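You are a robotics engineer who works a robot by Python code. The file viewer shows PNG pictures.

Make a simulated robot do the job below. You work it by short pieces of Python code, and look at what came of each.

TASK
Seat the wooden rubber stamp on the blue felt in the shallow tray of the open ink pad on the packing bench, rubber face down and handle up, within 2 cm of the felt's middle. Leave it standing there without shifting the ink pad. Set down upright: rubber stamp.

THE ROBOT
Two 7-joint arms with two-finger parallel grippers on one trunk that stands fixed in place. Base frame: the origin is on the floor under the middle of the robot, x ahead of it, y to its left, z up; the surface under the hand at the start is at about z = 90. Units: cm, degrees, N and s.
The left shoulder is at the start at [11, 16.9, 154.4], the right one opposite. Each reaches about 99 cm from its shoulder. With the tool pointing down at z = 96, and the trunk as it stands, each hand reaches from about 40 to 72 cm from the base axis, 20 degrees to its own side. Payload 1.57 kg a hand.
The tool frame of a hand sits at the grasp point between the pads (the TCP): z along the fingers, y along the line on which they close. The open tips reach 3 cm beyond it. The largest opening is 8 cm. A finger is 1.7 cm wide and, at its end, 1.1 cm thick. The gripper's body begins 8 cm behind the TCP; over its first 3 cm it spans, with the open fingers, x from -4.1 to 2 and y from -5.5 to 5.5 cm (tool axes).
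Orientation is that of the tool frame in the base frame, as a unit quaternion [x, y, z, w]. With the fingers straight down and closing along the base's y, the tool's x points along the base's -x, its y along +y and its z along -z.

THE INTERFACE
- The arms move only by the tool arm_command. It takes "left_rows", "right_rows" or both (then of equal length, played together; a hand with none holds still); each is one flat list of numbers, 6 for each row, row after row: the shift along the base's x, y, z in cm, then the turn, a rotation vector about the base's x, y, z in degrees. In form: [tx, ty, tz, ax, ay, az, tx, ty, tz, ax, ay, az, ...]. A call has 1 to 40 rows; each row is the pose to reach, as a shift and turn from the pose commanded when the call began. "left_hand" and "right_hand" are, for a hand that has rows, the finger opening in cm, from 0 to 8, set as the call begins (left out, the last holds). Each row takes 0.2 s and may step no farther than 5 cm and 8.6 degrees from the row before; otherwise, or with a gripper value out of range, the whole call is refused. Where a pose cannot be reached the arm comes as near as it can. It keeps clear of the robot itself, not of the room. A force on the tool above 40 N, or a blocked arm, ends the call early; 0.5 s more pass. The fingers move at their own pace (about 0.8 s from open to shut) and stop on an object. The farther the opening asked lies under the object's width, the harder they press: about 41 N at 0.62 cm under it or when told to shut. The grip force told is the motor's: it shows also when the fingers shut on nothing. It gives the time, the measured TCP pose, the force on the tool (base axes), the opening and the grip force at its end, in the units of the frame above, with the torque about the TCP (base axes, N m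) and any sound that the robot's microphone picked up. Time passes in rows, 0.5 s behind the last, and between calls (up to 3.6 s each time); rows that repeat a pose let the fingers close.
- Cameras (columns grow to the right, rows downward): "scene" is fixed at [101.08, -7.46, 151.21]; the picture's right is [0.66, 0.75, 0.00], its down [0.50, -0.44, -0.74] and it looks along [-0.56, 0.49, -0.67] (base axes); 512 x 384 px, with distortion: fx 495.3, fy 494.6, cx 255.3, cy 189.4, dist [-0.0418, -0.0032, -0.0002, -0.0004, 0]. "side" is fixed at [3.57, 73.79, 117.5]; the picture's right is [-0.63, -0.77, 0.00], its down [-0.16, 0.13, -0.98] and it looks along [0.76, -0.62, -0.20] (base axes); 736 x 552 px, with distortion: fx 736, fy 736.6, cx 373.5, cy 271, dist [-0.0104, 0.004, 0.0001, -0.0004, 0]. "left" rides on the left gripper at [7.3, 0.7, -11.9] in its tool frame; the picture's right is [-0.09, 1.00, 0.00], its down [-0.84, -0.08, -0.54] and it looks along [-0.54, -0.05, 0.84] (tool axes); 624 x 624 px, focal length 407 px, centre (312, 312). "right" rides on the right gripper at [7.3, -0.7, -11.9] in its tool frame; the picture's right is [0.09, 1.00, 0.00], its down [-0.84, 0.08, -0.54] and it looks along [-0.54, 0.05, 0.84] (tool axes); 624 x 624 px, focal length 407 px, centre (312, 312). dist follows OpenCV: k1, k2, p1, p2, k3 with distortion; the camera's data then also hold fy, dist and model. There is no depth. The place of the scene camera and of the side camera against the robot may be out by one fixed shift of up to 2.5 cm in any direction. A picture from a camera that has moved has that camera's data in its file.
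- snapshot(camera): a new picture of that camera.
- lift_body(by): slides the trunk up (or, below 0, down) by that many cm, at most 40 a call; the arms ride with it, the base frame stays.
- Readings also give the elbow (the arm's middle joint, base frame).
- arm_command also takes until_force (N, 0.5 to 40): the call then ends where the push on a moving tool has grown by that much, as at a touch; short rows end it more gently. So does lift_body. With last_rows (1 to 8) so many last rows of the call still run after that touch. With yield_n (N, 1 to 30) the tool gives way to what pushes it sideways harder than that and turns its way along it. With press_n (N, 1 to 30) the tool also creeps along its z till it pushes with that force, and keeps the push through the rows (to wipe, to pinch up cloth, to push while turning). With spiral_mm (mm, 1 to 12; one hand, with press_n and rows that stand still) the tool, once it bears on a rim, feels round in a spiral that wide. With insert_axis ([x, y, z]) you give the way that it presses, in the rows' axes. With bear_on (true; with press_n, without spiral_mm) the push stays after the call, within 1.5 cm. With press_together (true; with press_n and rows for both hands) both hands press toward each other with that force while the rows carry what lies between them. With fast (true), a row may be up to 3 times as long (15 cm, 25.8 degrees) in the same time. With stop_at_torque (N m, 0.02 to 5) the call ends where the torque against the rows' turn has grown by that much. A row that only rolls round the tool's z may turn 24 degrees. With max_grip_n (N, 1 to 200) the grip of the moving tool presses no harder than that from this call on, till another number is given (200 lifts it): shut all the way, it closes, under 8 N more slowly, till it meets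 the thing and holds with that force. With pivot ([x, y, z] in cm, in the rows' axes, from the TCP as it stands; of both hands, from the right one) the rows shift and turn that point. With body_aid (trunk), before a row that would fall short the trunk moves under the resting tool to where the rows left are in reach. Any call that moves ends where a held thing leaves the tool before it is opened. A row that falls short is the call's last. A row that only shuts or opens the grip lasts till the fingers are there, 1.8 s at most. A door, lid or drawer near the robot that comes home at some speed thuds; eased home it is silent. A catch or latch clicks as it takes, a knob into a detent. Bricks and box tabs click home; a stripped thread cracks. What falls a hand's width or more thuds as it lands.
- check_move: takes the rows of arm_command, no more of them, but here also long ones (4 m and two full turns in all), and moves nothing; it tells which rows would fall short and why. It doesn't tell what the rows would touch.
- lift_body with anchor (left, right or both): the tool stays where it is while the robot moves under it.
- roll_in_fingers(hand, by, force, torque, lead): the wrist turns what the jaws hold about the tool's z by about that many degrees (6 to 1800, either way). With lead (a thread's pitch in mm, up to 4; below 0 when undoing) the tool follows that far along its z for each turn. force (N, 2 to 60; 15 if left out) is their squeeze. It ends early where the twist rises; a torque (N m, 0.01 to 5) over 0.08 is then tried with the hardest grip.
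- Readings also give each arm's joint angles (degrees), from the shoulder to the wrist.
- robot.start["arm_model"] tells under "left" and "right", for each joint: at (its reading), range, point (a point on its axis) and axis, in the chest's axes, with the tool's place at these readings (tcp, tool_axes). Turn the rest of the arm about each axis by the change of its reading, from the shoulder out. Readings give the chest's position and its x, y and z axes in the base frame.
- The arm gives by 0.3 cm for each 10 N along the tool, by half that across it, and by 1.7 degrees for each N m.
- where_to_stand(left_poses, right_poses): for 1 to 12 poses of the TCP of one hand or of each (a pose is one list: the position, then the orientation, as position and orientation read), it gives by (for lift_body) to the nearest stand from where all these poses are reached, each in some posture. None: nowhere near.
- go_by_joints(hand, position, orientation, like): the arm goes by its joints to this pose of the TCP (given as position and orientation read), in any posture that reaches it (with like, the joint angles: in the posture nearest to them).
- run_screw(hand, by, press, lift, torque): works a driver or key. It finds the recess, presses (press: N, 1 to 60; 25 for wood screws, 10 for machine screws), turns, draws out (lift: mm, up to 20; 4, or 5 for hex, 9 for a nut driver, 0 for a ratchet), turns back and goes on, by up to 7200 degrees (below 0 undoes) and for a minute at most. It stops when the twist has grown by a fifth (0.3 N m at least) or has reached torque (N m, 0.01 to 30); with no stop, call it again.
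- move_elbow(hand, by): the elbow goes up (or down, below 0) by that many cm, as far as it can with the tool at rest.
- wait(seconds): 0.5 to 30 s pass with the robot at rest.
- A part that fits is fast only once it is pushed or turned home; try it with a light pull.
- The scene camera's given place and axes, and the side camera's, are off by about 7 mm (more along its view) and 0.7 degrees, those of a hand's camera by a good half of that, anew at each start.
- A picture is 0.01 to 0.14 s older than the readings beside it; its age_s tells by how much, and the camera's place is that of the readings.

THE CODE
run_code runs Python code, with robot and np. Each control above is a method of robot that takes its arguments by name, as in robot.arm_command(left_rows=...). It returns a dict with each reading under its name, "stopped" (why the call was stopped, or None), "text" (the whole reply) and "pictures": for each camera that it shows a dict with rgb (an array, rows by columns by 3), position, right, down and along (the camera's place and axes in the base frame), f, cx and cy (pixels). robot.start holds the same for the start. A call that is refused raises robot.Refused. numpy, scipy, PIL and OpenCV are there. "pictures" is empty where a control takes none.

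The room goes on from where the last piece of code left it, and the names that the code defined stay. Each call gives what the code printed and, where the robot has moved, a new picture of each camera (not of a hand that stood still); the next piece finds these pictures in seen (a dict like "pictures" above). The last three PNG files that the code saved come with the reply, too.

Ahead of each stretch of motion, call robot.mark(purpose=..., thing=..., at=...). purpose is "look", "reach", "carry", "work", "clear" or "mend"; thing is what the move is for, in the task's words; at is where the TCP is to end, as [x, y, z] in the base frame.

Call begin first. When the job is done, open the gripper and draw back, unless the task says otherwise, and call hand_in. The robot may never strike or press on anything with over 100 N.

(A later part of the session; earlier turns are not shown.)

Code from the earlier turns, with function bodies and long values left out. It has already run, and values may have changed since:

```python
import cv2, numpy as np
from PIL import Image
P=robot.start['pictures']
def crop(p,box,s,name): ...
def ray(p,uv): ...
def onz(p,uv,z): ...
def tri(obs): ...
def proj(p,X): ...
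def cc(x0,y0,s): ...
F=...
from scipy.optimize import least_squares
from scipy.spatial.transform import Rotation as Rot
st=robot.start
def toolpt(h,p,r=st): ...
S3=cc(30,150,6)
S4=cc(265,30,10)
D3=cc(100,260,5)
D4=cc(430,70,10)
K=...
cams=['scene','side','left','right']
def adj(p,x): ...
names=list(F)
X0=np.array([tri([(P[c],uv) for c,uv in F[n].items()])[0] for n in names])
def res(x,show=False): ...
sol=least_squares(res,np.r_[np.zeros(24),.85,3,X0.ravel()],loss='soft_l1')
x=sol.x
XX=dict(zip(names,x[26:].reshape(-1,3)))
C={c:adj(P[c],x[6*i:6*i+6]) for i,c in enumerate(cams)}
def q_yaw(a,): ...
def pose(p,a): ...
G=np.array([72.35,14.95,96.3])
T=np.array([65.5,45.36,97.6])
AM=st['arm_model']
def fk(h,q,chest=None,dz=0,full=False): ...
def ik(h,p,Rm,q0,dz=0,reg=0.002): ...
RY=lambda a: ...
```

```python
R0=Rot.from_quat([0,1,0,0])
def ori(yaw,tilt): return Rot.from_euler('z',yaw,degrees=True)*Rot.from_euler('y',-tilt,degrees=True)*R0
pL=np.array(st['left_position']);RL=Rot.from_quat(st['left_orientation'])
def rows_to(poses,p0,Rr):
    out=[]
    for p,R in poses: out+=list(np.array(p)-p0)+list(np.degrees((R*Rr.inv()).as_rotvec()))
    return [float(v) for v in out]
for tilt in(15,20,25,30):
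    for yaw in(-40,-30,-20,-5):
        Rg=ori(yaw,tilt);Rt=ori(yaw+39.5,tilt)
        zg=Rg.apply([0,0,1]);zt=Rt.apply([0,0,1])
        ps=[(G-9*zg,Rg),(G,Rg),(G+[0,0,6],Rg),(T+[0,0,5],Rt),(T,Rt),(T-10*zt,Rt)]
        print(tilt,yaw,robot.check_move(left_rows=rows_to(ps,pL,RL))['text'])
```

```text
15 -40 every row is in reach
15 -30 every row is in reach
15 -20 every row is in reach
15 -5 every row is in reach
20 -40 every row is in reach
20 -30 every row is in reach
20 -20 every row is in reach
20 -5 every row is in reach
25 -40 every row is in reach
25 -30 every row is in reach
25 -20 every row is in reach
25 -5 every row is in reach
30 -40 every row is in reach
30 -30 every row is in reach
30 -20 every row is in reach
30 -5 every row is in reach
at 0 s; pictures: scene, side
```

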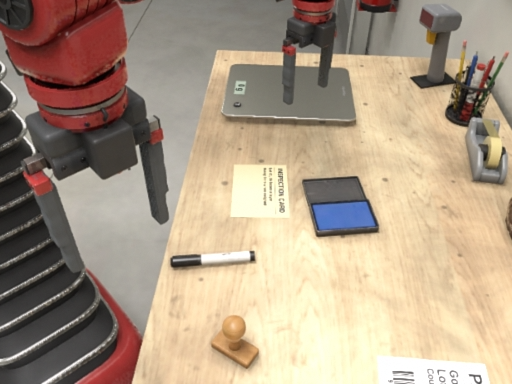

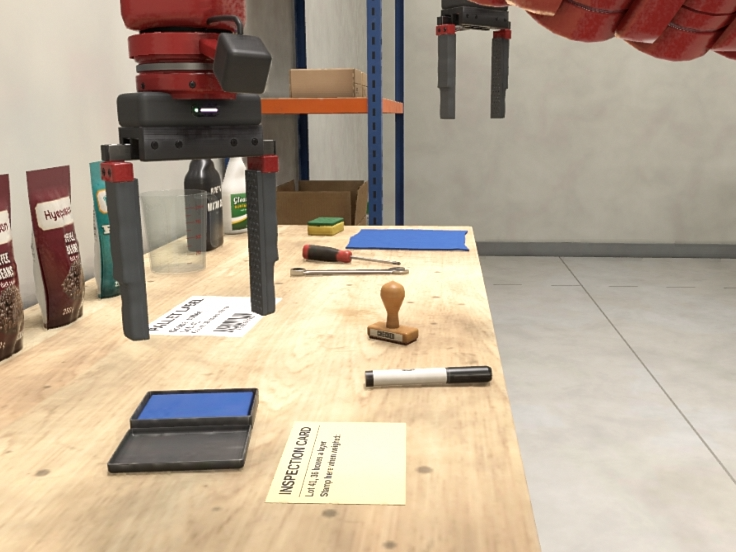

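```python
from scipy.spatial.transform import Slerp
YAW,TILT=-35,25
Rg=ori(YAW,TILT);zg=Rg.apply([0,0,1])
def ease(n): 
    s=np.arange(1,n+1)/n; return s*s*(3-2*s)
def line(p0,Ra,p1,Rb,n):
    sl=Slerp([0,1],Rot.concatenate([Ra,Rb]))
    return [(p0+(p1-p0)*s,sl(s)) for s in ease(n)]
# hand-camera correction, kept in the camera's own axes
def camR(p): return np.array([p['right'],p['down'],p['along']]).T
dRl=camR(P['left']).T@camR(C['left']);dpl=camR(P['left']).T@(C['left']['position']-P['left']['position'])
def fixl(p):
    q=dict(p);M=camR(p);q['position']=np.array(p['position'])+M@dpl;M2=M@dRl
    q['right'],q['down'],q['along']=M2.T;return q
def fixc(c,p):
    q=dict(C[c]);q['rgb']=p['rgb'];return q
PRE=G-8*zg
rows=rows_to(line(pL,RL,PRE,Rg,15),pL,RL)
ck=robot.check_move(left_rows=rows)['text'];print(ck)
if 'every row' in ck:
    robot.mark(purpose='reach',thing='wooden rubber stamp',at=[float(v) for v in PRE])
    r=robot.arm_command(left_rows=rows,left_hand=6.5);print(r['text'])
    cmd=(PRE,Rg)
```

```text
every row is in reach
time: 4.2
left_position: [69.48, 16.65, 103.74]
left_orientation: [0.293, 0.932, -0.064, 0.205]
left_force: [0.1, -0.1, 1.1]
left_torque: [-0.01, -0.01, 0.0]
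left_grip_width: 6.52
left_gripper_force: 0.0
left_joint angles: [-13.3, 13.0, 20.0, 18.7, 47.1, -31.7, -28.9]
left_elbow: [41.39, 24.45, 122.19]
right_position: [69.12, 4.33, 120.59]
right_orientation: [0.0, 1.0, -0.002, -0.002]
right_force: [0.2, -0.3, 0.1]
right_torque: [-0.04, 0.0, -0.04]
right_grip_width: 8.0
right_gripper_force: 0.0
right_joint angles: [-9.7, 34.2, -7.1, -0.1, 3.0, -33.9, 24.3]
right_elbow: [50.76, -3.53, 147.09]
left joints allow a turn about the tool's z of: [140.0, -210.0]
trunk travel left (down, up): [-85.8, 3.2]
chest position: [0.44, 0.08, 146.6]
chest axes: [[1.0, 0.0, -0.0034], [0.0, 1.0, -0.0007], [0.0034, 0.0007, 1.0]]
at 4 s; pictures: scene, left, side
```

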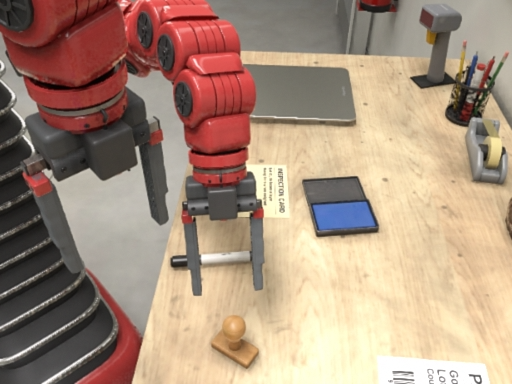

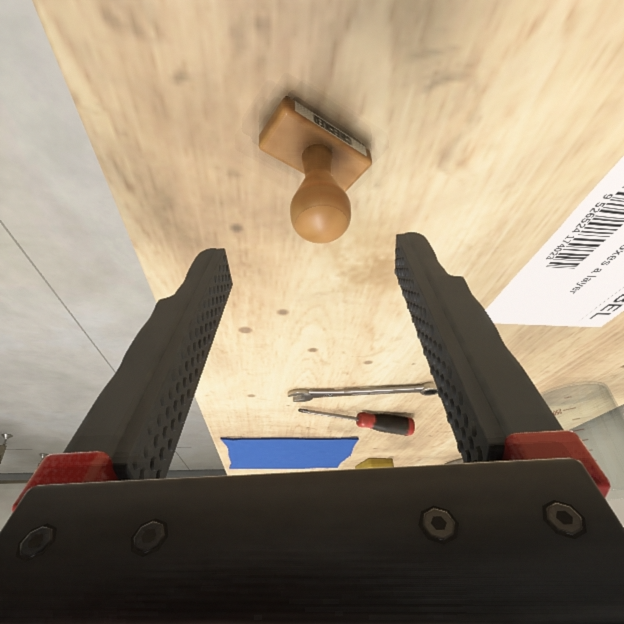

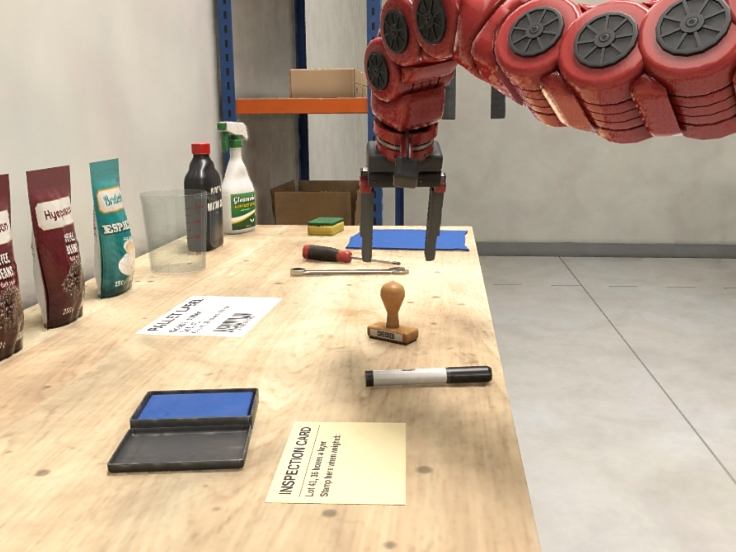

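```python
P1={k:v for k,v in seen.items()};r1=r
l1=fixl(seen['left'])
for n in('knob','st1','st2','st3','st4'):print(n,proj(l1,XX[n]).round(1))
crop(seen['left'],(245,85,395,255),6,'a.png')
print(PRE, r['left_position'])
for h in[(0.8,3.25,2.64),(-.8,3.25,2.64),(0.8,-3.25,2.64),(-.8,-3.25,2.64)]:
    X=toolpt('left',h,r);print(h,proj(l1,X).round(1),proj(C['scene'],X).round(1),proj(C['side'],X).round(1))
crop(seen['scene'],(180,240,280,384),7,'b.png')
crop(seen['side'],(350,220,450,355),7,'c.png')
```

```text
knob [318.7 211.8]
st1 [255.8 146.2]
st2 [282.7 107.8]
st3 [340.8 193.7]
st4 [370.9 162.5]
[ 69.5804911   16.88923101 103.5504623 ] [69.48, 16.65, 103.74]
(0.8, 3.25, 2.64) [396.6 233.6] [254.5 284.9] [370.4 262.3]
(-0.8, 3.25, 2.64) [395.9 271.4] [256. 291.] [369.4 254.5]
(0.8, -3.25, 2.64) [227.  248.1] [203.4 289.7] [424.  261.3]
(-0.8, -3.25, 2.64) [235.2 284.2] [203.6 296. ] [422.3 253.6]
at 4 s; pictures: a.png, b.png, c.png
```

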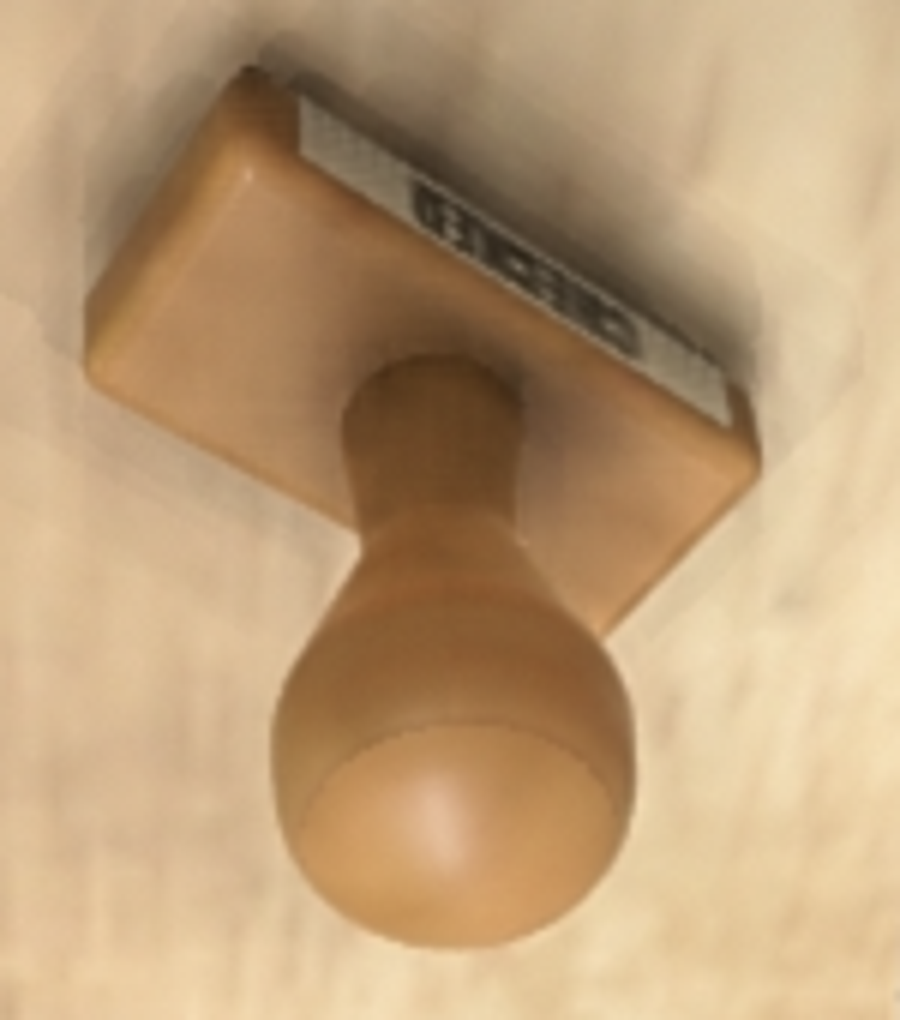

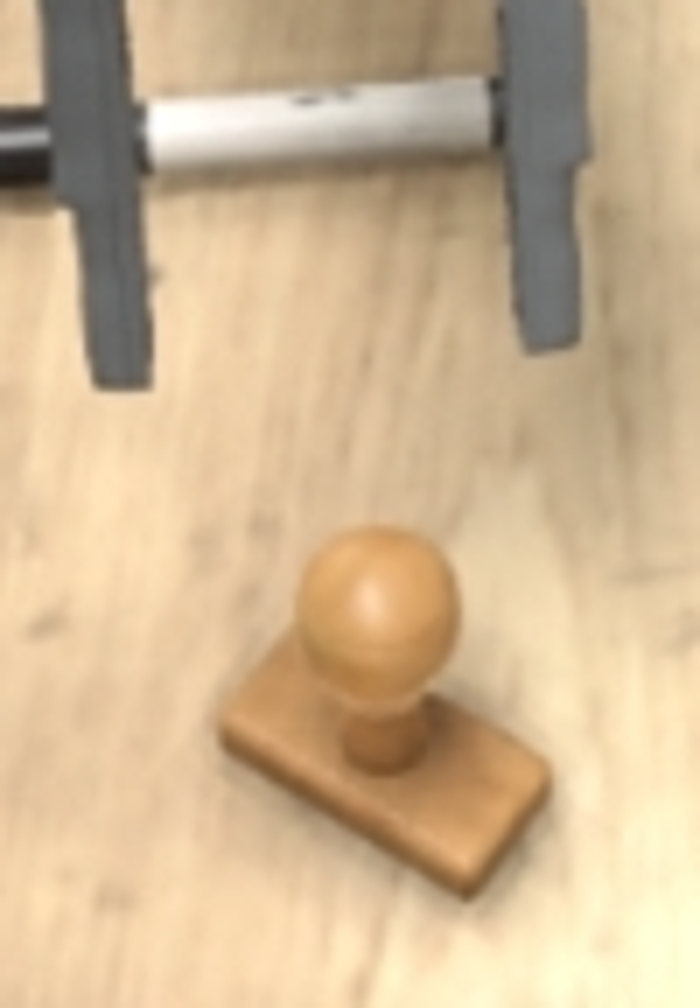

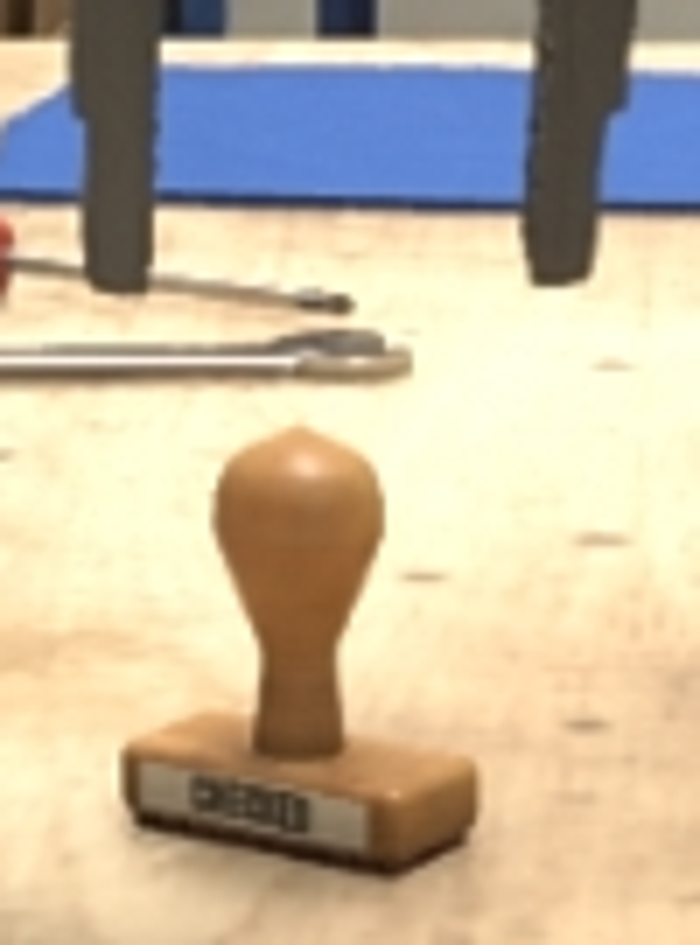

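```python
G2=np.array([72.38,15.02,96.42])
err=np.array(r['left_position'])-cmd[0]
Gc=G2-0.6*err
robot.mark(purpose='reach',thing='wooden rubber stamp',at=[float(v) for v in G2])
r=robot.arm_command(left_rows=rows_to(line(cmd[0],cmd[1],Gc,Rg,6),*cmd));cmd=(Gc,Rg)
print(r['text'])
d=Rg.inv().apply(G2-np.array(r['left_position']));print('knob in tool',d.round(2))
if r['stopped'] is None and np.abs(d).max()<0.4:
    r=robot.arm_command(left_rows=[0.]*6,left_hand=0,max_grip_n=18);print(r['text'])
```

```text
time: 6.5
left_position: [72.43, 15.17, 96.51]
left_orientation: [0.294, 0.931, -0.064, 0.205]
left_force: [-0.5, 0.1, 0.5]
left_torque: [0.0, 0.01, 0.02]
left_grip_width: 6.52
left_gripper_force: 0.1
left_joint angles: [-18.3, 15.4, 16.8, 11.4, 38.7, -25.7, -40.5]
left_elbow: [43.53, 20.49, 120.67]
right_position: [69.13, 4.31, 120.6]
right_orientation: [0.0, 1.0, -0.002, -0.002]
right_force: [-0.3, 0.9, -0.4]
right_torque: [0.01, 0.02, -0.01]
right_grip_width: 8.0
right_gripper_force: 0.1
right_joint angles: [-9.7, 34.2, -7.1, -0.1, 3.0, -33.9, 24.3]
right_elbow: [50.76, -3.53, 147.09]
left joints allow a turn about the tool's z of: [130.0, -250.0]
trunk travel left (down, up): [-86.6, 2.4]
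chest position: [0.46, 0.06, 146.6]
chest axes: [[1.0, 0.0, -0.0035], [0.0, 1.0, -0.0005], [0.0035, 0.0005, 1.0]]
knob in tool [-0.   -0.15  0.1 ]
time: 10.1
left_position: [72.38, 15.07, 96.7]
left_orientation: [0.294, 0.931, -0.065, 0.208]
left_force: [-0.8, 0.5, -0.4]
left_mean force: [-0.06, -0.06, 0.25]
left_torque: [-0.01, -0.01, 0.02]
left_grip_width: 0.0
left_gripper_force: 23.8
left_joint angles: [-17.9, 15.3, 16.7, 11.5, 38.9, -25.6, -40.9]
left_elbow: [43.56, 20.64, 120.78]
right_position: [69.13, 4.32, 120.6]
right_orientation: [0.0, 1.0, -0.002, -0.002]
right_force: [-0.1, -0.5, -0.6]
right_mean force: [0.01, -0.04, 0.06]
right_torque: [0.01, 0.03, 0.01]
right_grip_width: 8.0
right_gripper_force: 0.0
right_joint angles: [-9.7, 34.2, -7.1, -0.1, 3.0, -33.9, 24.3]
right_elbow: [50.76, -3.53, 147.09]
left joints allow a turn about the tool's z of: [130.0, -250.0]
trunk travel left (down, up): [-86.6, 2.4]
chest position: [0.46, 0.07, 146.6]
chest axes: [[1.0, 0.0, -0.0034], [0.0, 1.0, -0.0006], [0.0034, 0.0006, 1.0]]
at 10 s; pictures: scene, left, side
```

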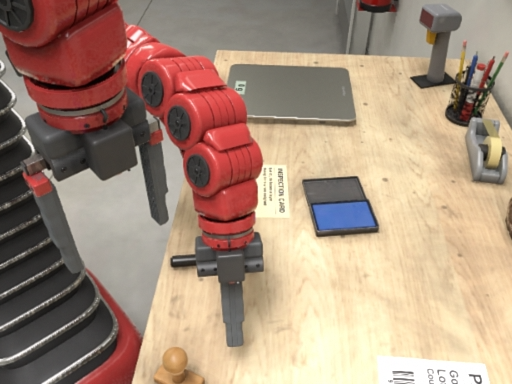

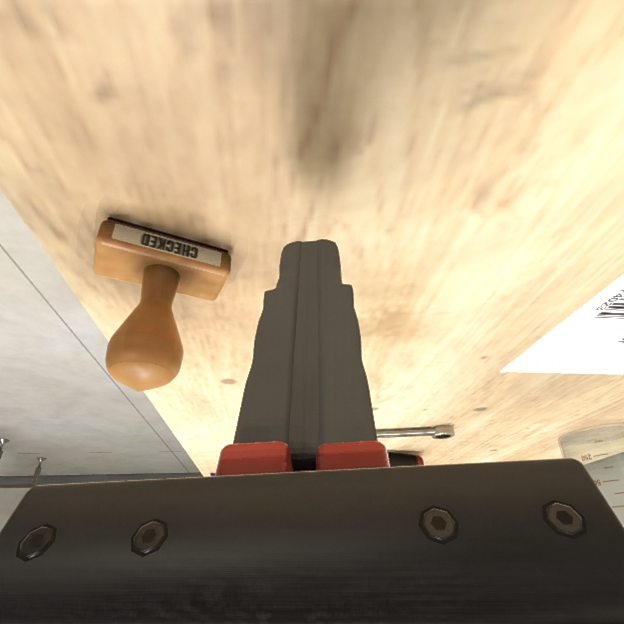

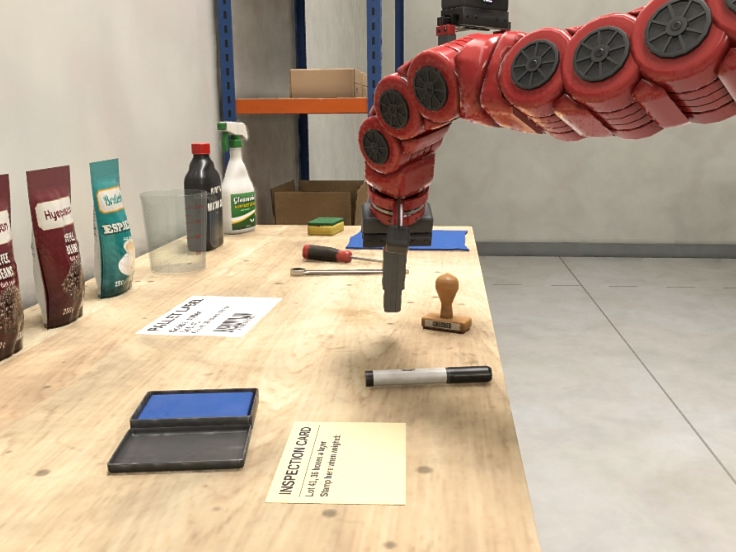

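```python
P2={k:v for k,v in seen.items()};r2=r
l2=fixl(seen['left'])
crop(seen['left'],(80,205,250,405),5,'a.png')
crop(seen['scene'],(125,330,215,384),10,'b.png')
crop(seen['side'],(405,260,505,345),10,'c.png')
print(r['text'][:50], [k for k in r])
```

```text
time: 10.1
left_position: [72.38, 15.07, 96.7]
lef ['stopped', 'text', 'time', 'left_position', 'left_orientation', 'left_force', 'left_mean force', 'left_torque', 'left_grip_width', 'left_gripper_force', 'left_joint angles', 'left_elbow', 'right_position', 'right_orientation', 'right_force', 'right_mean force', 'right_torque', 'right_grip_width', 'right_gripper_force', 'right_joint angles', 'right_elbow', "left joints allow a turn about the tool's z of", 'trunk travel left (down, up)', 'chest position', 'chest axes', 'pictures']
at 10 s; pictures: a.png, b.png, c.png
```

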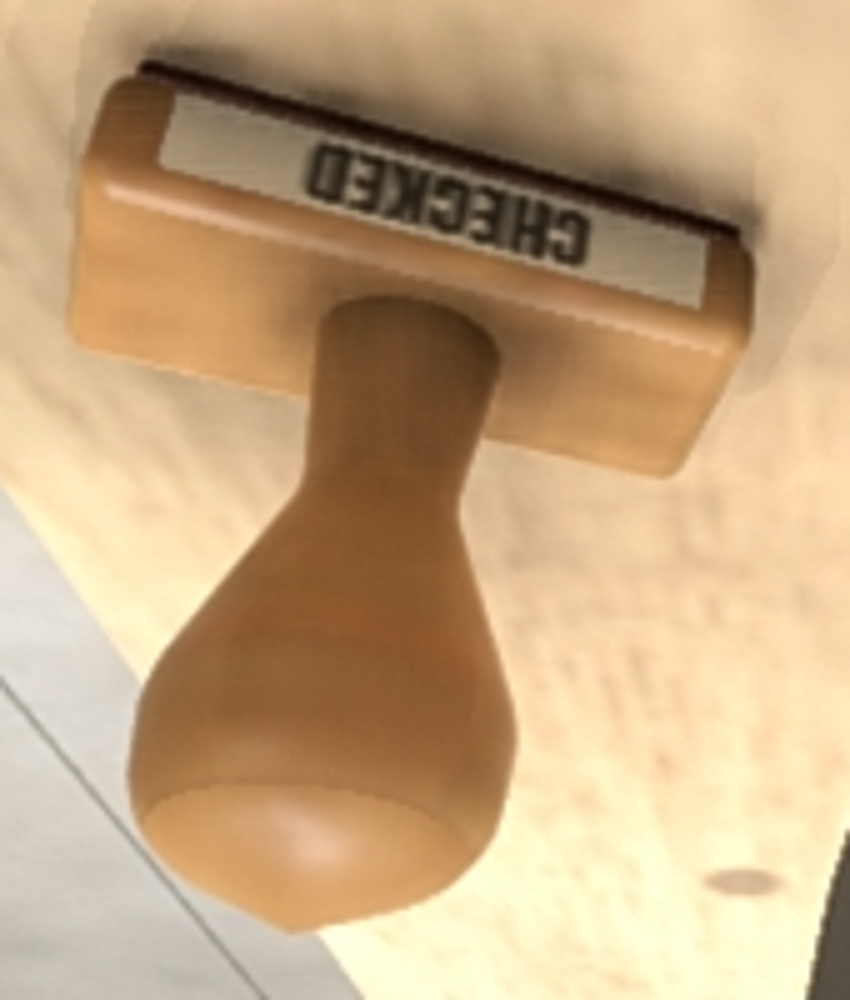

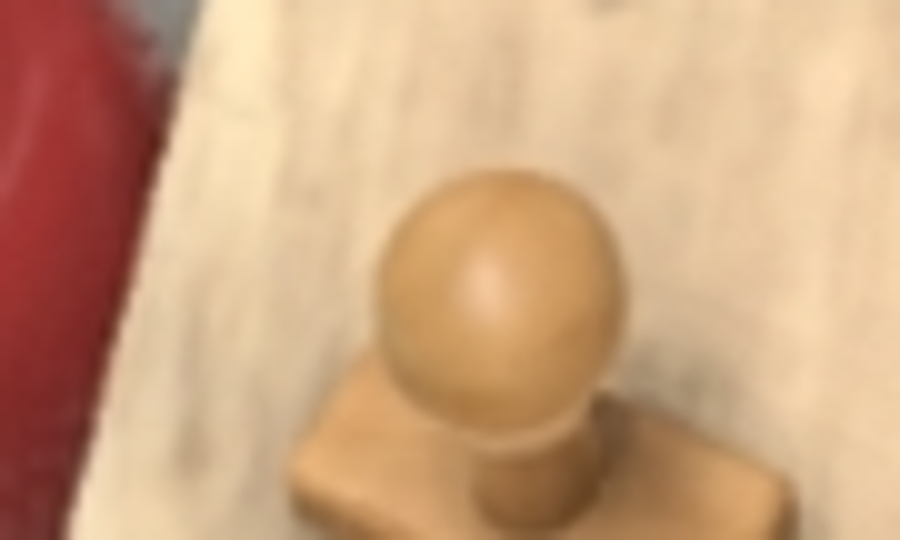

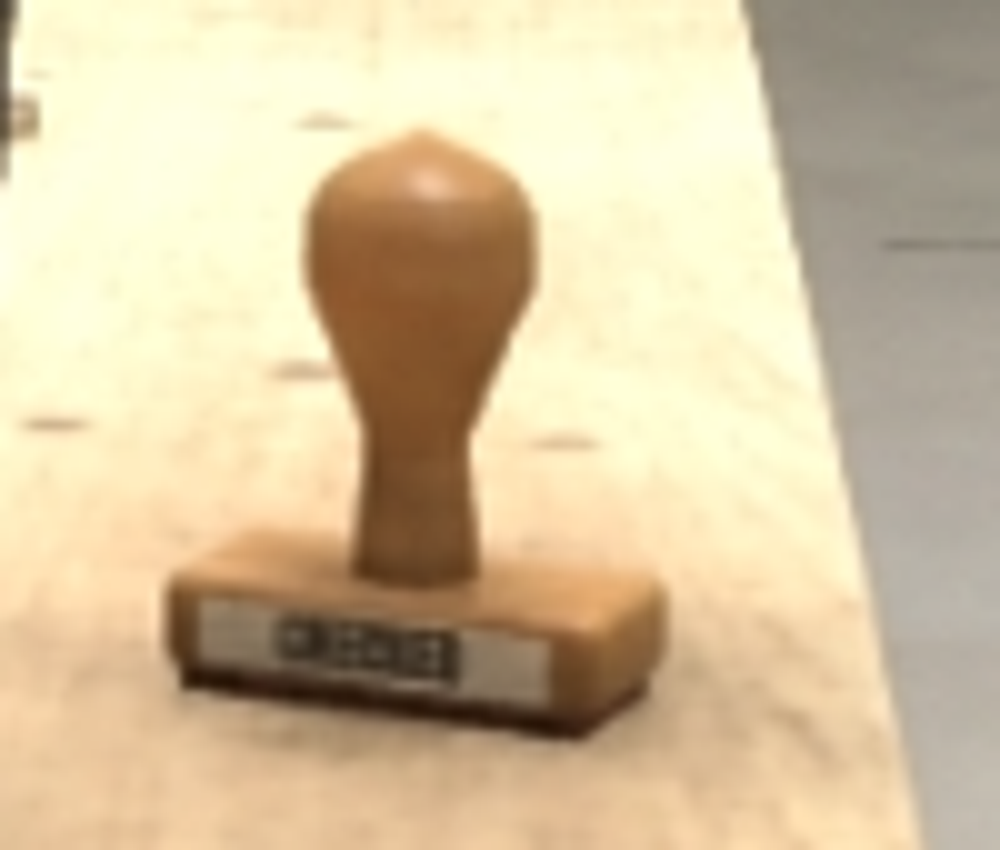

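```python
La=cc(80,205,5);Sa=cc(125,330,10);Da=cc(405,260,10)
kn,e=tri([(l2,La(323,755)),(C['scene'],Sa(502,298)),(C['side'],Da(422,255))]);print('knob',kn.round(2),e)
print('apex',tri([(l2,La(295,933)),(C['side'],Da(422,127))]))
a,e1=tri([(l2,La(143,63)),(C['side'],Da(582,737))]);b,e2=tri([(l2,La(738,228)),(C['side'],Da(183,687))])
print(a,e1,b,e2,np.degrees(np.arctan2(*(b-a)[[1,0]])))
a=onz(l2,La(143,63),90.4);b=onz(l2,La(738,228),90.4);print(a,b,np.degrees(np.arctan2(*(b-a)[[1,0]])))
a=onz(l2,La(75,343),92);b=onz(l2,La(670,478),92);print(a,b,np.degrees(np.arctan2(*(b-a)[[1,0]])))
a=onz(l2,La(160,163),91.7);b=onz(l2,La(702,308),91.7);print(a,b,np.degrees(np.arctan2(*(b-a)[[1,0]])))
# bench edge
for uv in[(133,383),(170,232),(216,52)]:print('edge',onz(C['scene'],uv,90.4).round(1))
s=robot.snapshot(camera='side')['pictures']['side']
dd=np.abs(s['rgb'].astype(float)-P2['side']['rgb']).mean(2);print('stamp diff',dd[265:340,415:480].mean())
dd=np.abs(s['rgb'].astype(float)-P['side']['rgb']).mean(2);print('pad diff',dd[385:475,105:262].mean())
```

```text
knob [71.03  6.65 96.39] [0.07, 0.04, 0.04]
apex (array([71.0713149 ,  6.71994352, 98.060602  ]), [0.11, 0.11])
[67.97529332  6.7309146  90.52517179] [0.07, 0.07] [73.04174985  9.00703222 90.53666663] [0.03, 0.03] 24.1921130176077
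[68.03475235  6.69028422 90.4       ] [73.14714333  8.90438561 90.4       ] 23.41672724486234
[68.86809873  4.48203868 92.        ] [74.16316324  6.75871373 92.        ] 23.265853815207567
[68.29278957  7.10501193 91.7       ] [72.77021918  8.9817888  91.7       ] 22.741671941772587
edge [67.   2.  90.4]
edge [47.9 21.2 90.4]
edge [ 0.7 68.7 90.4]
stamp diff 0.7267008547008547
pad diff 2.1344892663364
at 10 s; pictures: none, as the robot has not moved
```

```python
KN=np.array([71.03,6.67,96.4]);HEAD=23.4;TURN=54-HEAD
def bez(pts,Ra,Rb,n,rot=lambda s:s,ez=None):
    pts=[np.array(p,float) for p in pts];sl=Slerp([0,1],Rot.concatenate([Ra,Rb]));out=[]
    for s in (ease(n) if ez is None else ez):
        q=pts
        while len(q)>1:q=[a+(b-a)*s for a,b in zip(q,q[1:])]
        out.append((q[0],sl(float(np.clip(rot(s),0,1)))))
    return out
def fingerpts(w):
    return np.array([[x,sg*(w/2+t),z] for x in(-.85,0,.85) for sg in(-1,1) for t in(0,.55,1.1) for z in np.arange(-8,3.1,.5)]+[[x,sg*(w/2+1.6),z] for x in(-.85,.85) for sg in(-1,1) for z in np.arange(-8,0.1,.5)])
def stampdist(X,k=KN):
    rr=np.hypot(X[:,0]-k[0],X[:,1]-k[1])
    d1=np.hypot(np.maximum(rr-1.55,0),np.maximum(X[:,2]-98.1,0))
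    d2=np.hypot(np.maximum(rr-3.4,0),np.maximum(X[:,2]-92.1,0))
    return np.minimum(d1,d2).min()
RF=np.array([[69.1+x,4.3+y,z] for x in(-.85,.85) for y in(4,5.5,-4) for z in np.arange(117.6,130,1)])
def wristdist(p,R):
    return min(np.linalg.norm(RF-(p+R.apply([0,0,-b])),axis=1).min() for b in(12,15,18,21.7))
for yaw,tilt in[(-50,40),(-55,40),(-45,40),(-55,35)]:
    Rg2=ori(yaw,tilt);z2=Rg2.apply([0,0,1]);PRE2=KN-7*z2
    Rt=ori(yaw+TURN,tilt);zt=Rt.apply([0,0,1])
    pa=bez([cmd[0],cmd[0]+[-2,2,5],PRE2+[-1,3,1.5],PRE2],cmd[1],Rg2,9,rot=lambda s:s*1.15)
    pb=line(PRE2,Rg2,KN,Rg2,5)
    pc=[(KN+[0,1,3],Rg2),(KN+[-2,12,5],Rg2),(T+[0,0,4],Rt),(T,Rt),(T-9*zt+[0,0,2],Rt)]
    print(yaw,tilt,robot.check_move(left_rows=rows_to(pa+pb+pc,*cmd))['text'])
    print(' stamp',[round(float(stampdist(p+R.apply(fingerpts(6.5)))),1) for p,R in pa+pb])
    print(' wrist',[round(float(wristdist(p,R)),1) for p,R in pa+pb+pc], 'now',wristdist(*cmd),'before',wristdist(PRE,Rg))
```

```text
-50 40 every row is in reach
 stamp [2.2, 2.7, 2.8, 3.0, 3.3, 3.4, 3.3, 3.1, 2.9, 2.4, 1.7, 1.7, 1.7, 1.5]
 wrist [11.3, 11.8, 12.1, 12.0, 11.6, 11.3, 11.0, 10.6, 10.4, 10.4, 10.4, 10.5, 10.4, 10.5, 9.2, 16.9, 40.0, 40.9, 43.0] now 11.116614115294755 before 10.863173176535293
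-55 40 every row is in reach
 stamp [2.2, 2.7, 2.9, 3.1, 3.5, 3.5, 3.4, 3.1, 2.9, 2.4, 1.7, 1.7, 1.7, 1.5]
 wrist [11.3, 11.9, 12.2, 12.2, 11.8, 11.4, 11.1, 10.6, 10.5, 10.5, 10.5, 10.6, 10.5, 10.5, 9.3, 17.1, 40.5, 41.4, 43.8] now 11.116614115294755 before 10.863173176535293
-45 40 every row is in reach
 stamp [2.2, 2.7, 2.8, 2.8, 3.2, 3.3, 3.3, 3.0, 2.9, 2.4, 1.7, 1.7, 1.7, 1.5]
 wrist [11.3, 11.8, 12.0, 11.9, 11.5, 11.2, 11.0, 10.6, 10.4, 10.4, 10.4, 10.5, 10.4, 10.5, 9.1, 16.6, 39.4, 40.3, 42.1] now 11.116614115294755 before 10.863173176535293
-55 35 every row is in reach
 stamp [2.2, 2.7, 2.9, 3.0, 3.4, 3.4, 3.4, 3.1, 2.9, 2.4, 1.7, 1.7, 1.7, 1.4]
 wrist [11.3, 11.7, 11.8, 11.5, 10.8, 10.0, 9.5, 9.0, 8.8, 8.9, 8.8, 8.8, 8.8, 8.9, 7.9, 16.2, 39.9, 40.7, 42.8] now 11.116614115294755 before 10.863173176535293
at 10 s; pictures: scene, side
```

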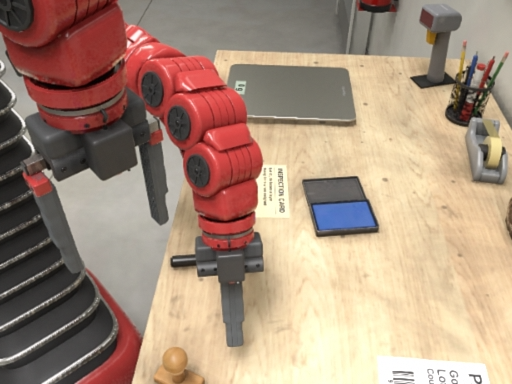

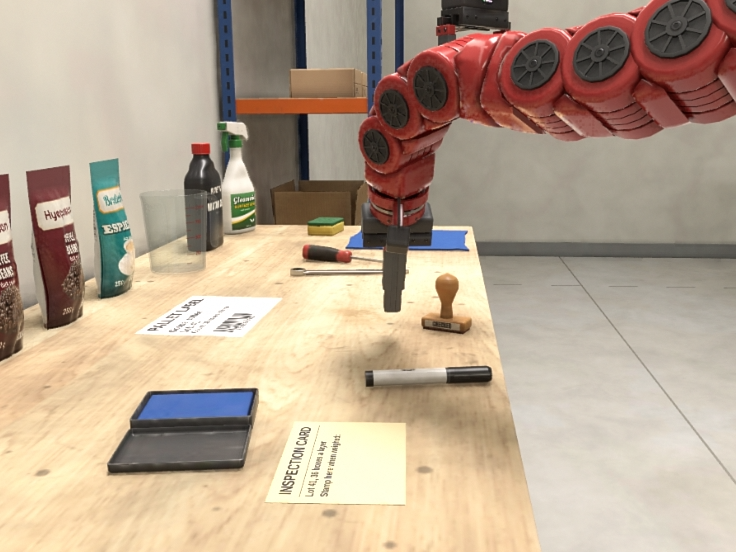

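```python
YAW,TILT=-50,40
Rg2=ori(YAW,TILT);z2=Rg2.apply([0,0,1]);PRE2=KN-7*z2
pa=bez([cmd[0],cmd[0]+[-2,2,5],PRE2+[-1,3,1.5],PRE2],cmd[1],Rg2,9,rot=lambda s:s*1.15)
robot.mark(purpose='mend',thing='wooden rubber stamp',at=[float(v) for v in PRE2])
r=robot.arm_command(left_rows=rows_to(pa,*cmd),left_hand=6.5);print(r['text']);cmd=(PRE2,Rg2)
print(PRE2,Rg2.as_quat())
l3=fixl(r['pictures']['left']) if 'left' in r['pictures'] else fixl(robot.snapshot(camera='left')['pictures']['left'])
print('knob expected at',proj(l3,KN))
u,v=proj(l3,KN).astype(int);crop(l3,(u-80,v-120,u+80,v+50),6,'a.png');print(u-80,v-120)
```

```text
time: 12.9
left_position: [67.89, 10.13, 101.87]
left_orientation: [0.399, 0.851, -0.143, 0.311]
left_force: [0.4, 0.2, 0.0]
left_torque: [0.02, -0.02, -0.03]
left_grip_width: 6.53
left_gripper_force: 0.0
left_joint angles: [-4.8, 10.2, 13.7, 20.3, 54.7, -28.2, -45.3]
left_elbow: [38.27, 24.36, 117.45]
right_position: [69.12, 4.32, 120.59]
right_orientation: [0.0, 1.0, -0.002, -0.002]
right_force: [-0.3, -0.6, -1.2]
right_torque: [-0.02, -0.03, -0.02]
right_grip_width: 8.0
right_gripper_force: 0.1
right_joint angles: [-9.8, 34.1, -7.1, -0.1, 2.9, -33.9, 24.3]
right_elbow: [50.76, -3.53, 147.09]
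left joints allow a turn about the tool's z of: [120.0, -240.0]
trunk travel left (down, up): [-86.6, 2.4]
chest position: [0.43, 0.07, 146.6]
chest axes: [[1.0, 0.0, -0.0033], [0.0, 1.0, -0.0006], [0.0033, 0.0006, 1.0]]
[ 68.13776862  10.11682714 101.7623111 ] [ 0.39713126  0.85165074 -0.14454396  0.30997552]
knob expected at [317.89885679 221.42488973]
237 101
at 13 s; pictures: scene, left, side, a.png
```

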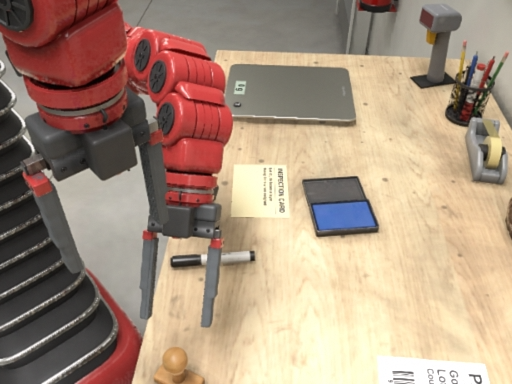

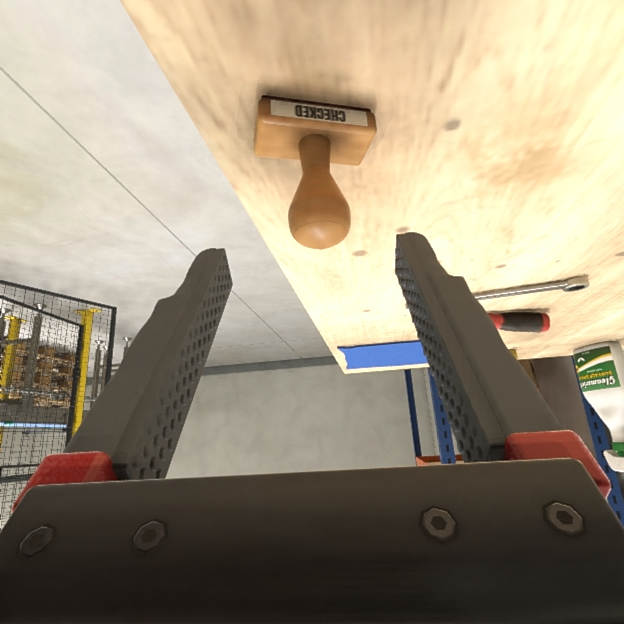

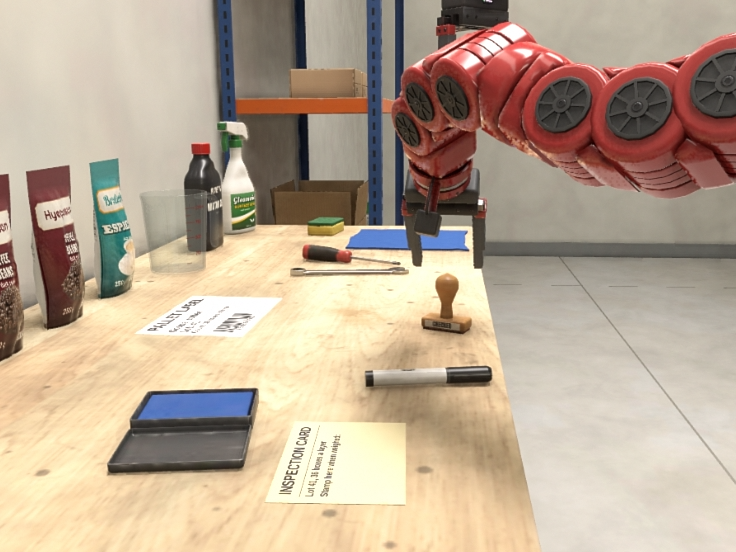

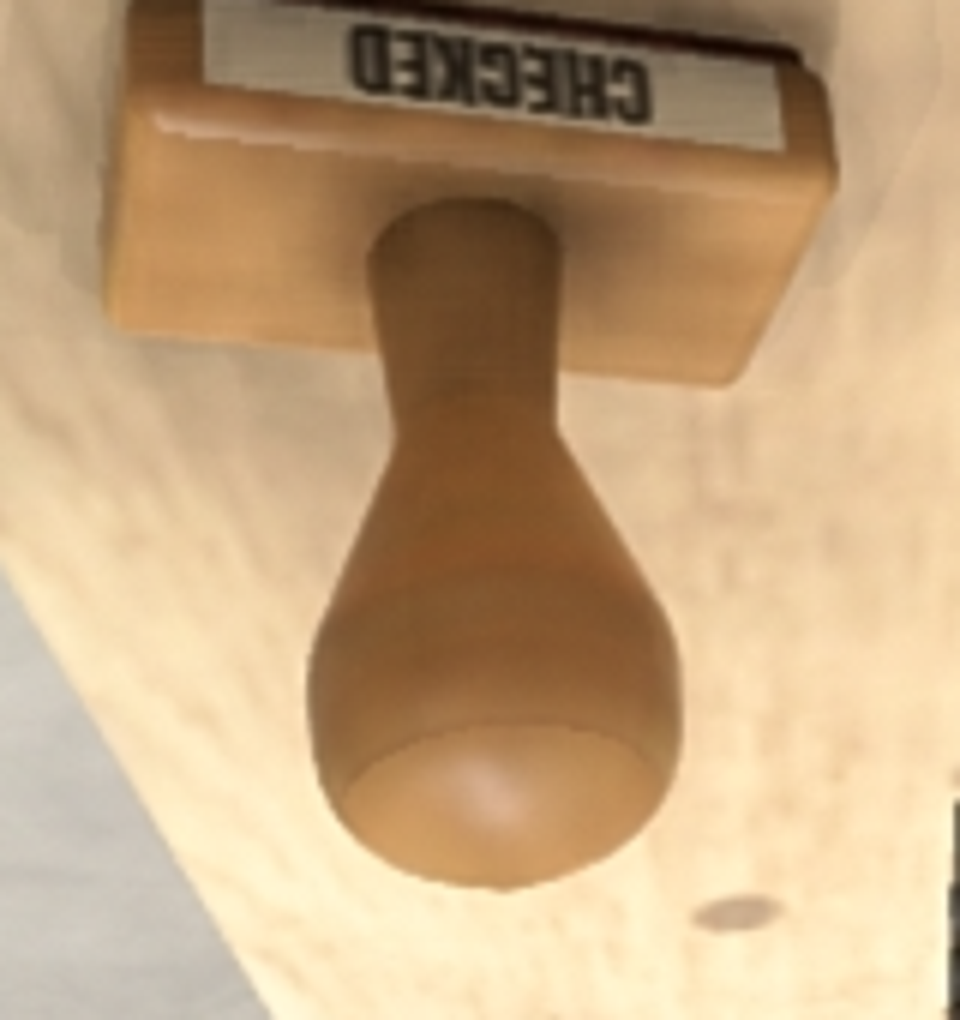

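```python
Gc=KN+[0.08,0.0,-0.22]
robot.mark(purpose='reach',thing='wooden rubber stamp',at=[float(v) for v in KN])
r=robot.arm_command(left_rows=rows_to(line(cmd[0],cmd[1],Gc,Rg2,6),*cmd));cmd=(Gc,Rg2)
print(r['text'])
d=Rg2.inv().apply(KN-np.array(r['left_position']));print('knob in tool',d.round(2))
l4=fixl(r['pictures']['left']) if 'left' in r['pictures'] else fixl(robot.snapshot(camera='left')['pictures']['left'])
print('knob expected at',proj(l4,KN))
```

```text
time: 14.6
left_position: [70.98, 6.42, 96.67]
left_orientation: [0.4, 0.85, -0.144, 0.31]
left_force: [0.1, -1.0, 0.0]
left_torque: [0.03, 0.02, 0.0]
left_grip_width: 6.53
left_gripper_force: 0.1
left_joint angles: [-11.1, 12.5, 11.1, 14.3, 49.4, -23.8, -54.9]
left_elbow: [40.99, 20.53, 116.47]
right_position: [69.13, 4.3, 120.6]
right_orientation: [0.0, 1.0, -0.002, -0.002]
right_force: [0.6, 1.0, -0.1]
right_torque: [-0.01, 0.0, 0.0]
right_grip_width: 8.0
right_gripper_force: 0.1
right_joint angles: [-9.6, 34.2, -7.1, -0.1, 3.0, -33.9, 24.3]
right_elbow: [50.83, -3.66, 147.17]
left joints allow a turn about the tool's z of: [110.0, -300.0]
trunk travel left (down, up): [-86.6, 2.4]
chest position: [0.45, 0.05, 146.6]
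chest axes: [[1.0, 0.0, -0.0034], [0.0, 1.0, -0.0005], [0.0034, 0.0005, 1.0]]
knob in tool [0.3 0.2 0.1]
knob expected at [317.17375565 294.26162191]
at 15 s; pictures: scene, left, side
```

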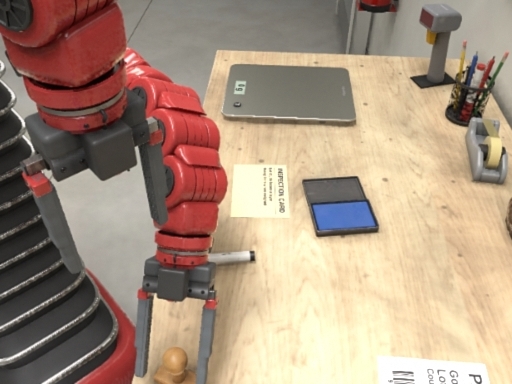

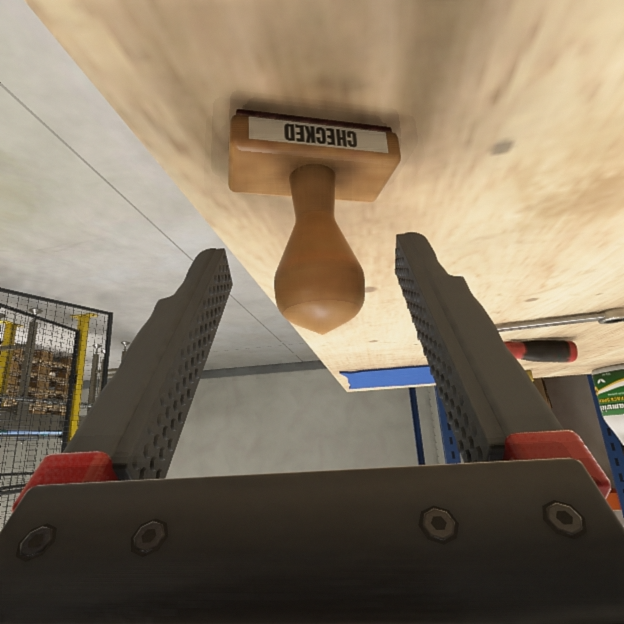

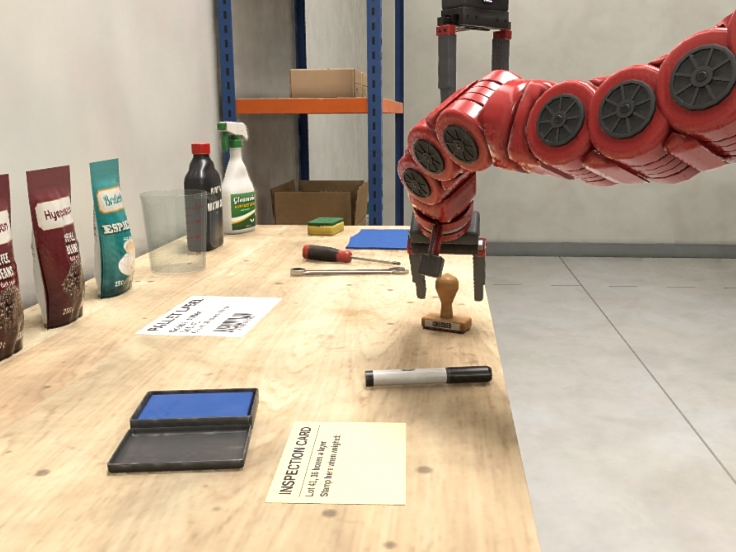

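```python
l4=fixl(seen['left']);r4=r
print('TCP px',proj(l4,r['left_position']),proj(l4,KN), seen['left']['position'], r['pictures']['left']['position'] if 'left' in r['pictures'] else None)
im=Image.fromarray(seen['left']['rgb']).crop((210,90,430,350)).resize((880,1040),Image.BICUBIC)
from PIL import ImageDraw
dr=ImageDraw.Draw(im)
def ring(dr,cam,c,rad,x0,y0,s,col):
    pts=[tuple((proj(cam,np.array(c)+rad*np.array([np.cos(t),np.sin(t),0]))+.5-[x0,y0])*s) for t in np.linspace(0,2*np.pi,60)];dr.line(pts,fill=col)
ring(dr,l4,KN,1.53,210,90,4,'blue')
for X in([71.07,6.7,98.06],[68.03,6.69,90.4],[73.15,8.9,90.4]):
    u=(proj(l4,X)+.5-[210,90])*4;dr.ellipse([*(u-4),*(u+4)],outline='red')
im.save('a.png')
crop(seen['side'],(400,240,500,345),9,'b.png')
for h in[(0.8,3.25,2.64),(-.8,3.25,2.64),(0.8,-3.25,2.64),(-.8,-3.25,2.64)]:
    X=toolpt('left',h,r);print(h,proj(l4,X).round(1),((proj(C['side'],X)+.5-[400,240])*9).round(0))
```

```text
TCP px [312.08343936 303.87613216] [317.17375565 294.26162191] [ 62.98  17.08 100.88] None
(0.8, 3.25, 2.64) [397.3 242.3] [223. 534.]
(-0.8, 3.25, 2.64) [396.5 279.8] [234. 448.]
(0.8, -3.25, 2.64) [226.8 256.2] [662. 554.]
(-0.8, -3.25, 2.64) [235.  292.1] [668. 467.]
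at 15 s; pictures: a.png, b.png
```

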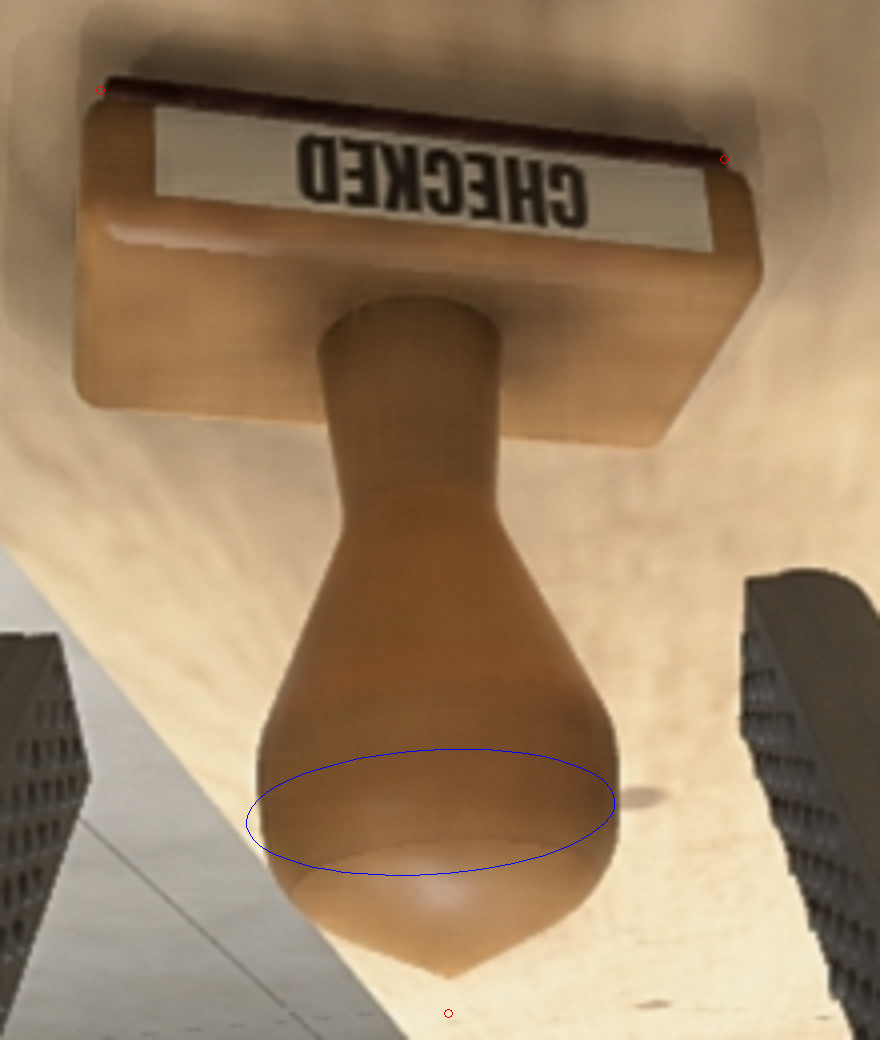

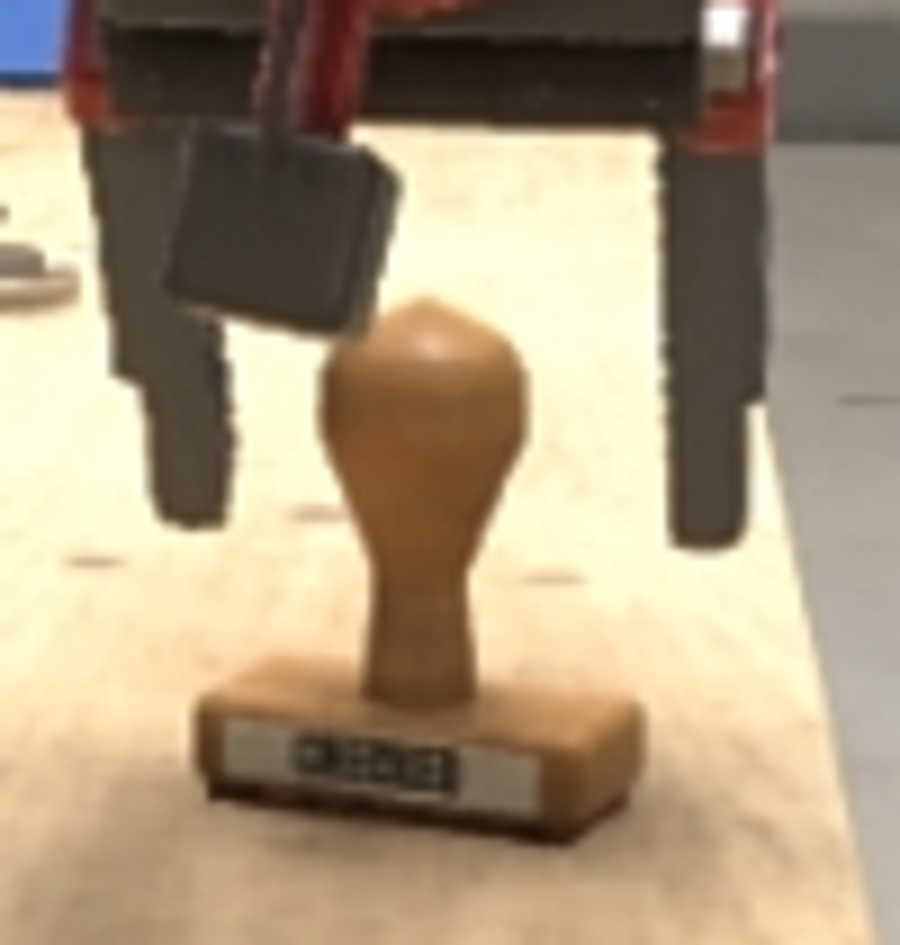

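```python
Gc=cmd[0]+Rg2.apply([0.25,0.22,0])
robot.mark(purpose='reach',thing='wooden rubber stamp',at=[float(v) for v in KN])
r=robot.arm_command(left_rows=rows_to([(Gc,Rg2)]*5,*cmd),left_hand=0,max_grip_n=20);cmd=(Gc,Rg2)
print(r['text'])
```

```text
time: 16.3
left_position: [71.1, 6.81, 96.44]
left_orientation: [0.397, 0.851, -0.145, 0.311]
left_force: [0.7, -0.5, 1.5]
left_mean force: [-0.04, -0.22, 0.13]
left_torque: [-0.03, -0.04, -0.02]
left_grip_width: 3.05
left_gripper_force: 17.6
left_joint angles: [-10.8, 12.7, 11.0, 13.9, 49.6, -23.7, -55.7]
left_elbow: [41.19, 20.2, 116.63]
right_position: [69.11, 4.3, 120.61]
right_orientation: [0.0, 1.0, -0.002, -0.002]
right_force: [-0.6, 1.0, 0.2]
right_mean force: [0.13, -0.08, 0.15]
right_torque: [-0.01, -0.01, -0.01]
right_grip_width: 8.0
right_gripper_force: 0.1
right_joint angles: [-9.7, 34.2, -7.1, -0.1, 3.0, -33.9, 24.3]
right_elbow: [50.91, -3.45, 147.05]
left joints allow a turn about the tool's z of: [110.0, -300.0]
trunk travel left (down, up): [-86.6, 2.4]
chest position: [0.42, 0.05, 146.6]
chest axes: [[1.0, 0.0, -0.0032], [0.0, 1.0, -0.0005], [0.0032, 0.0005, 1.0]]
at 16 s; pictures: scene, left, side
```

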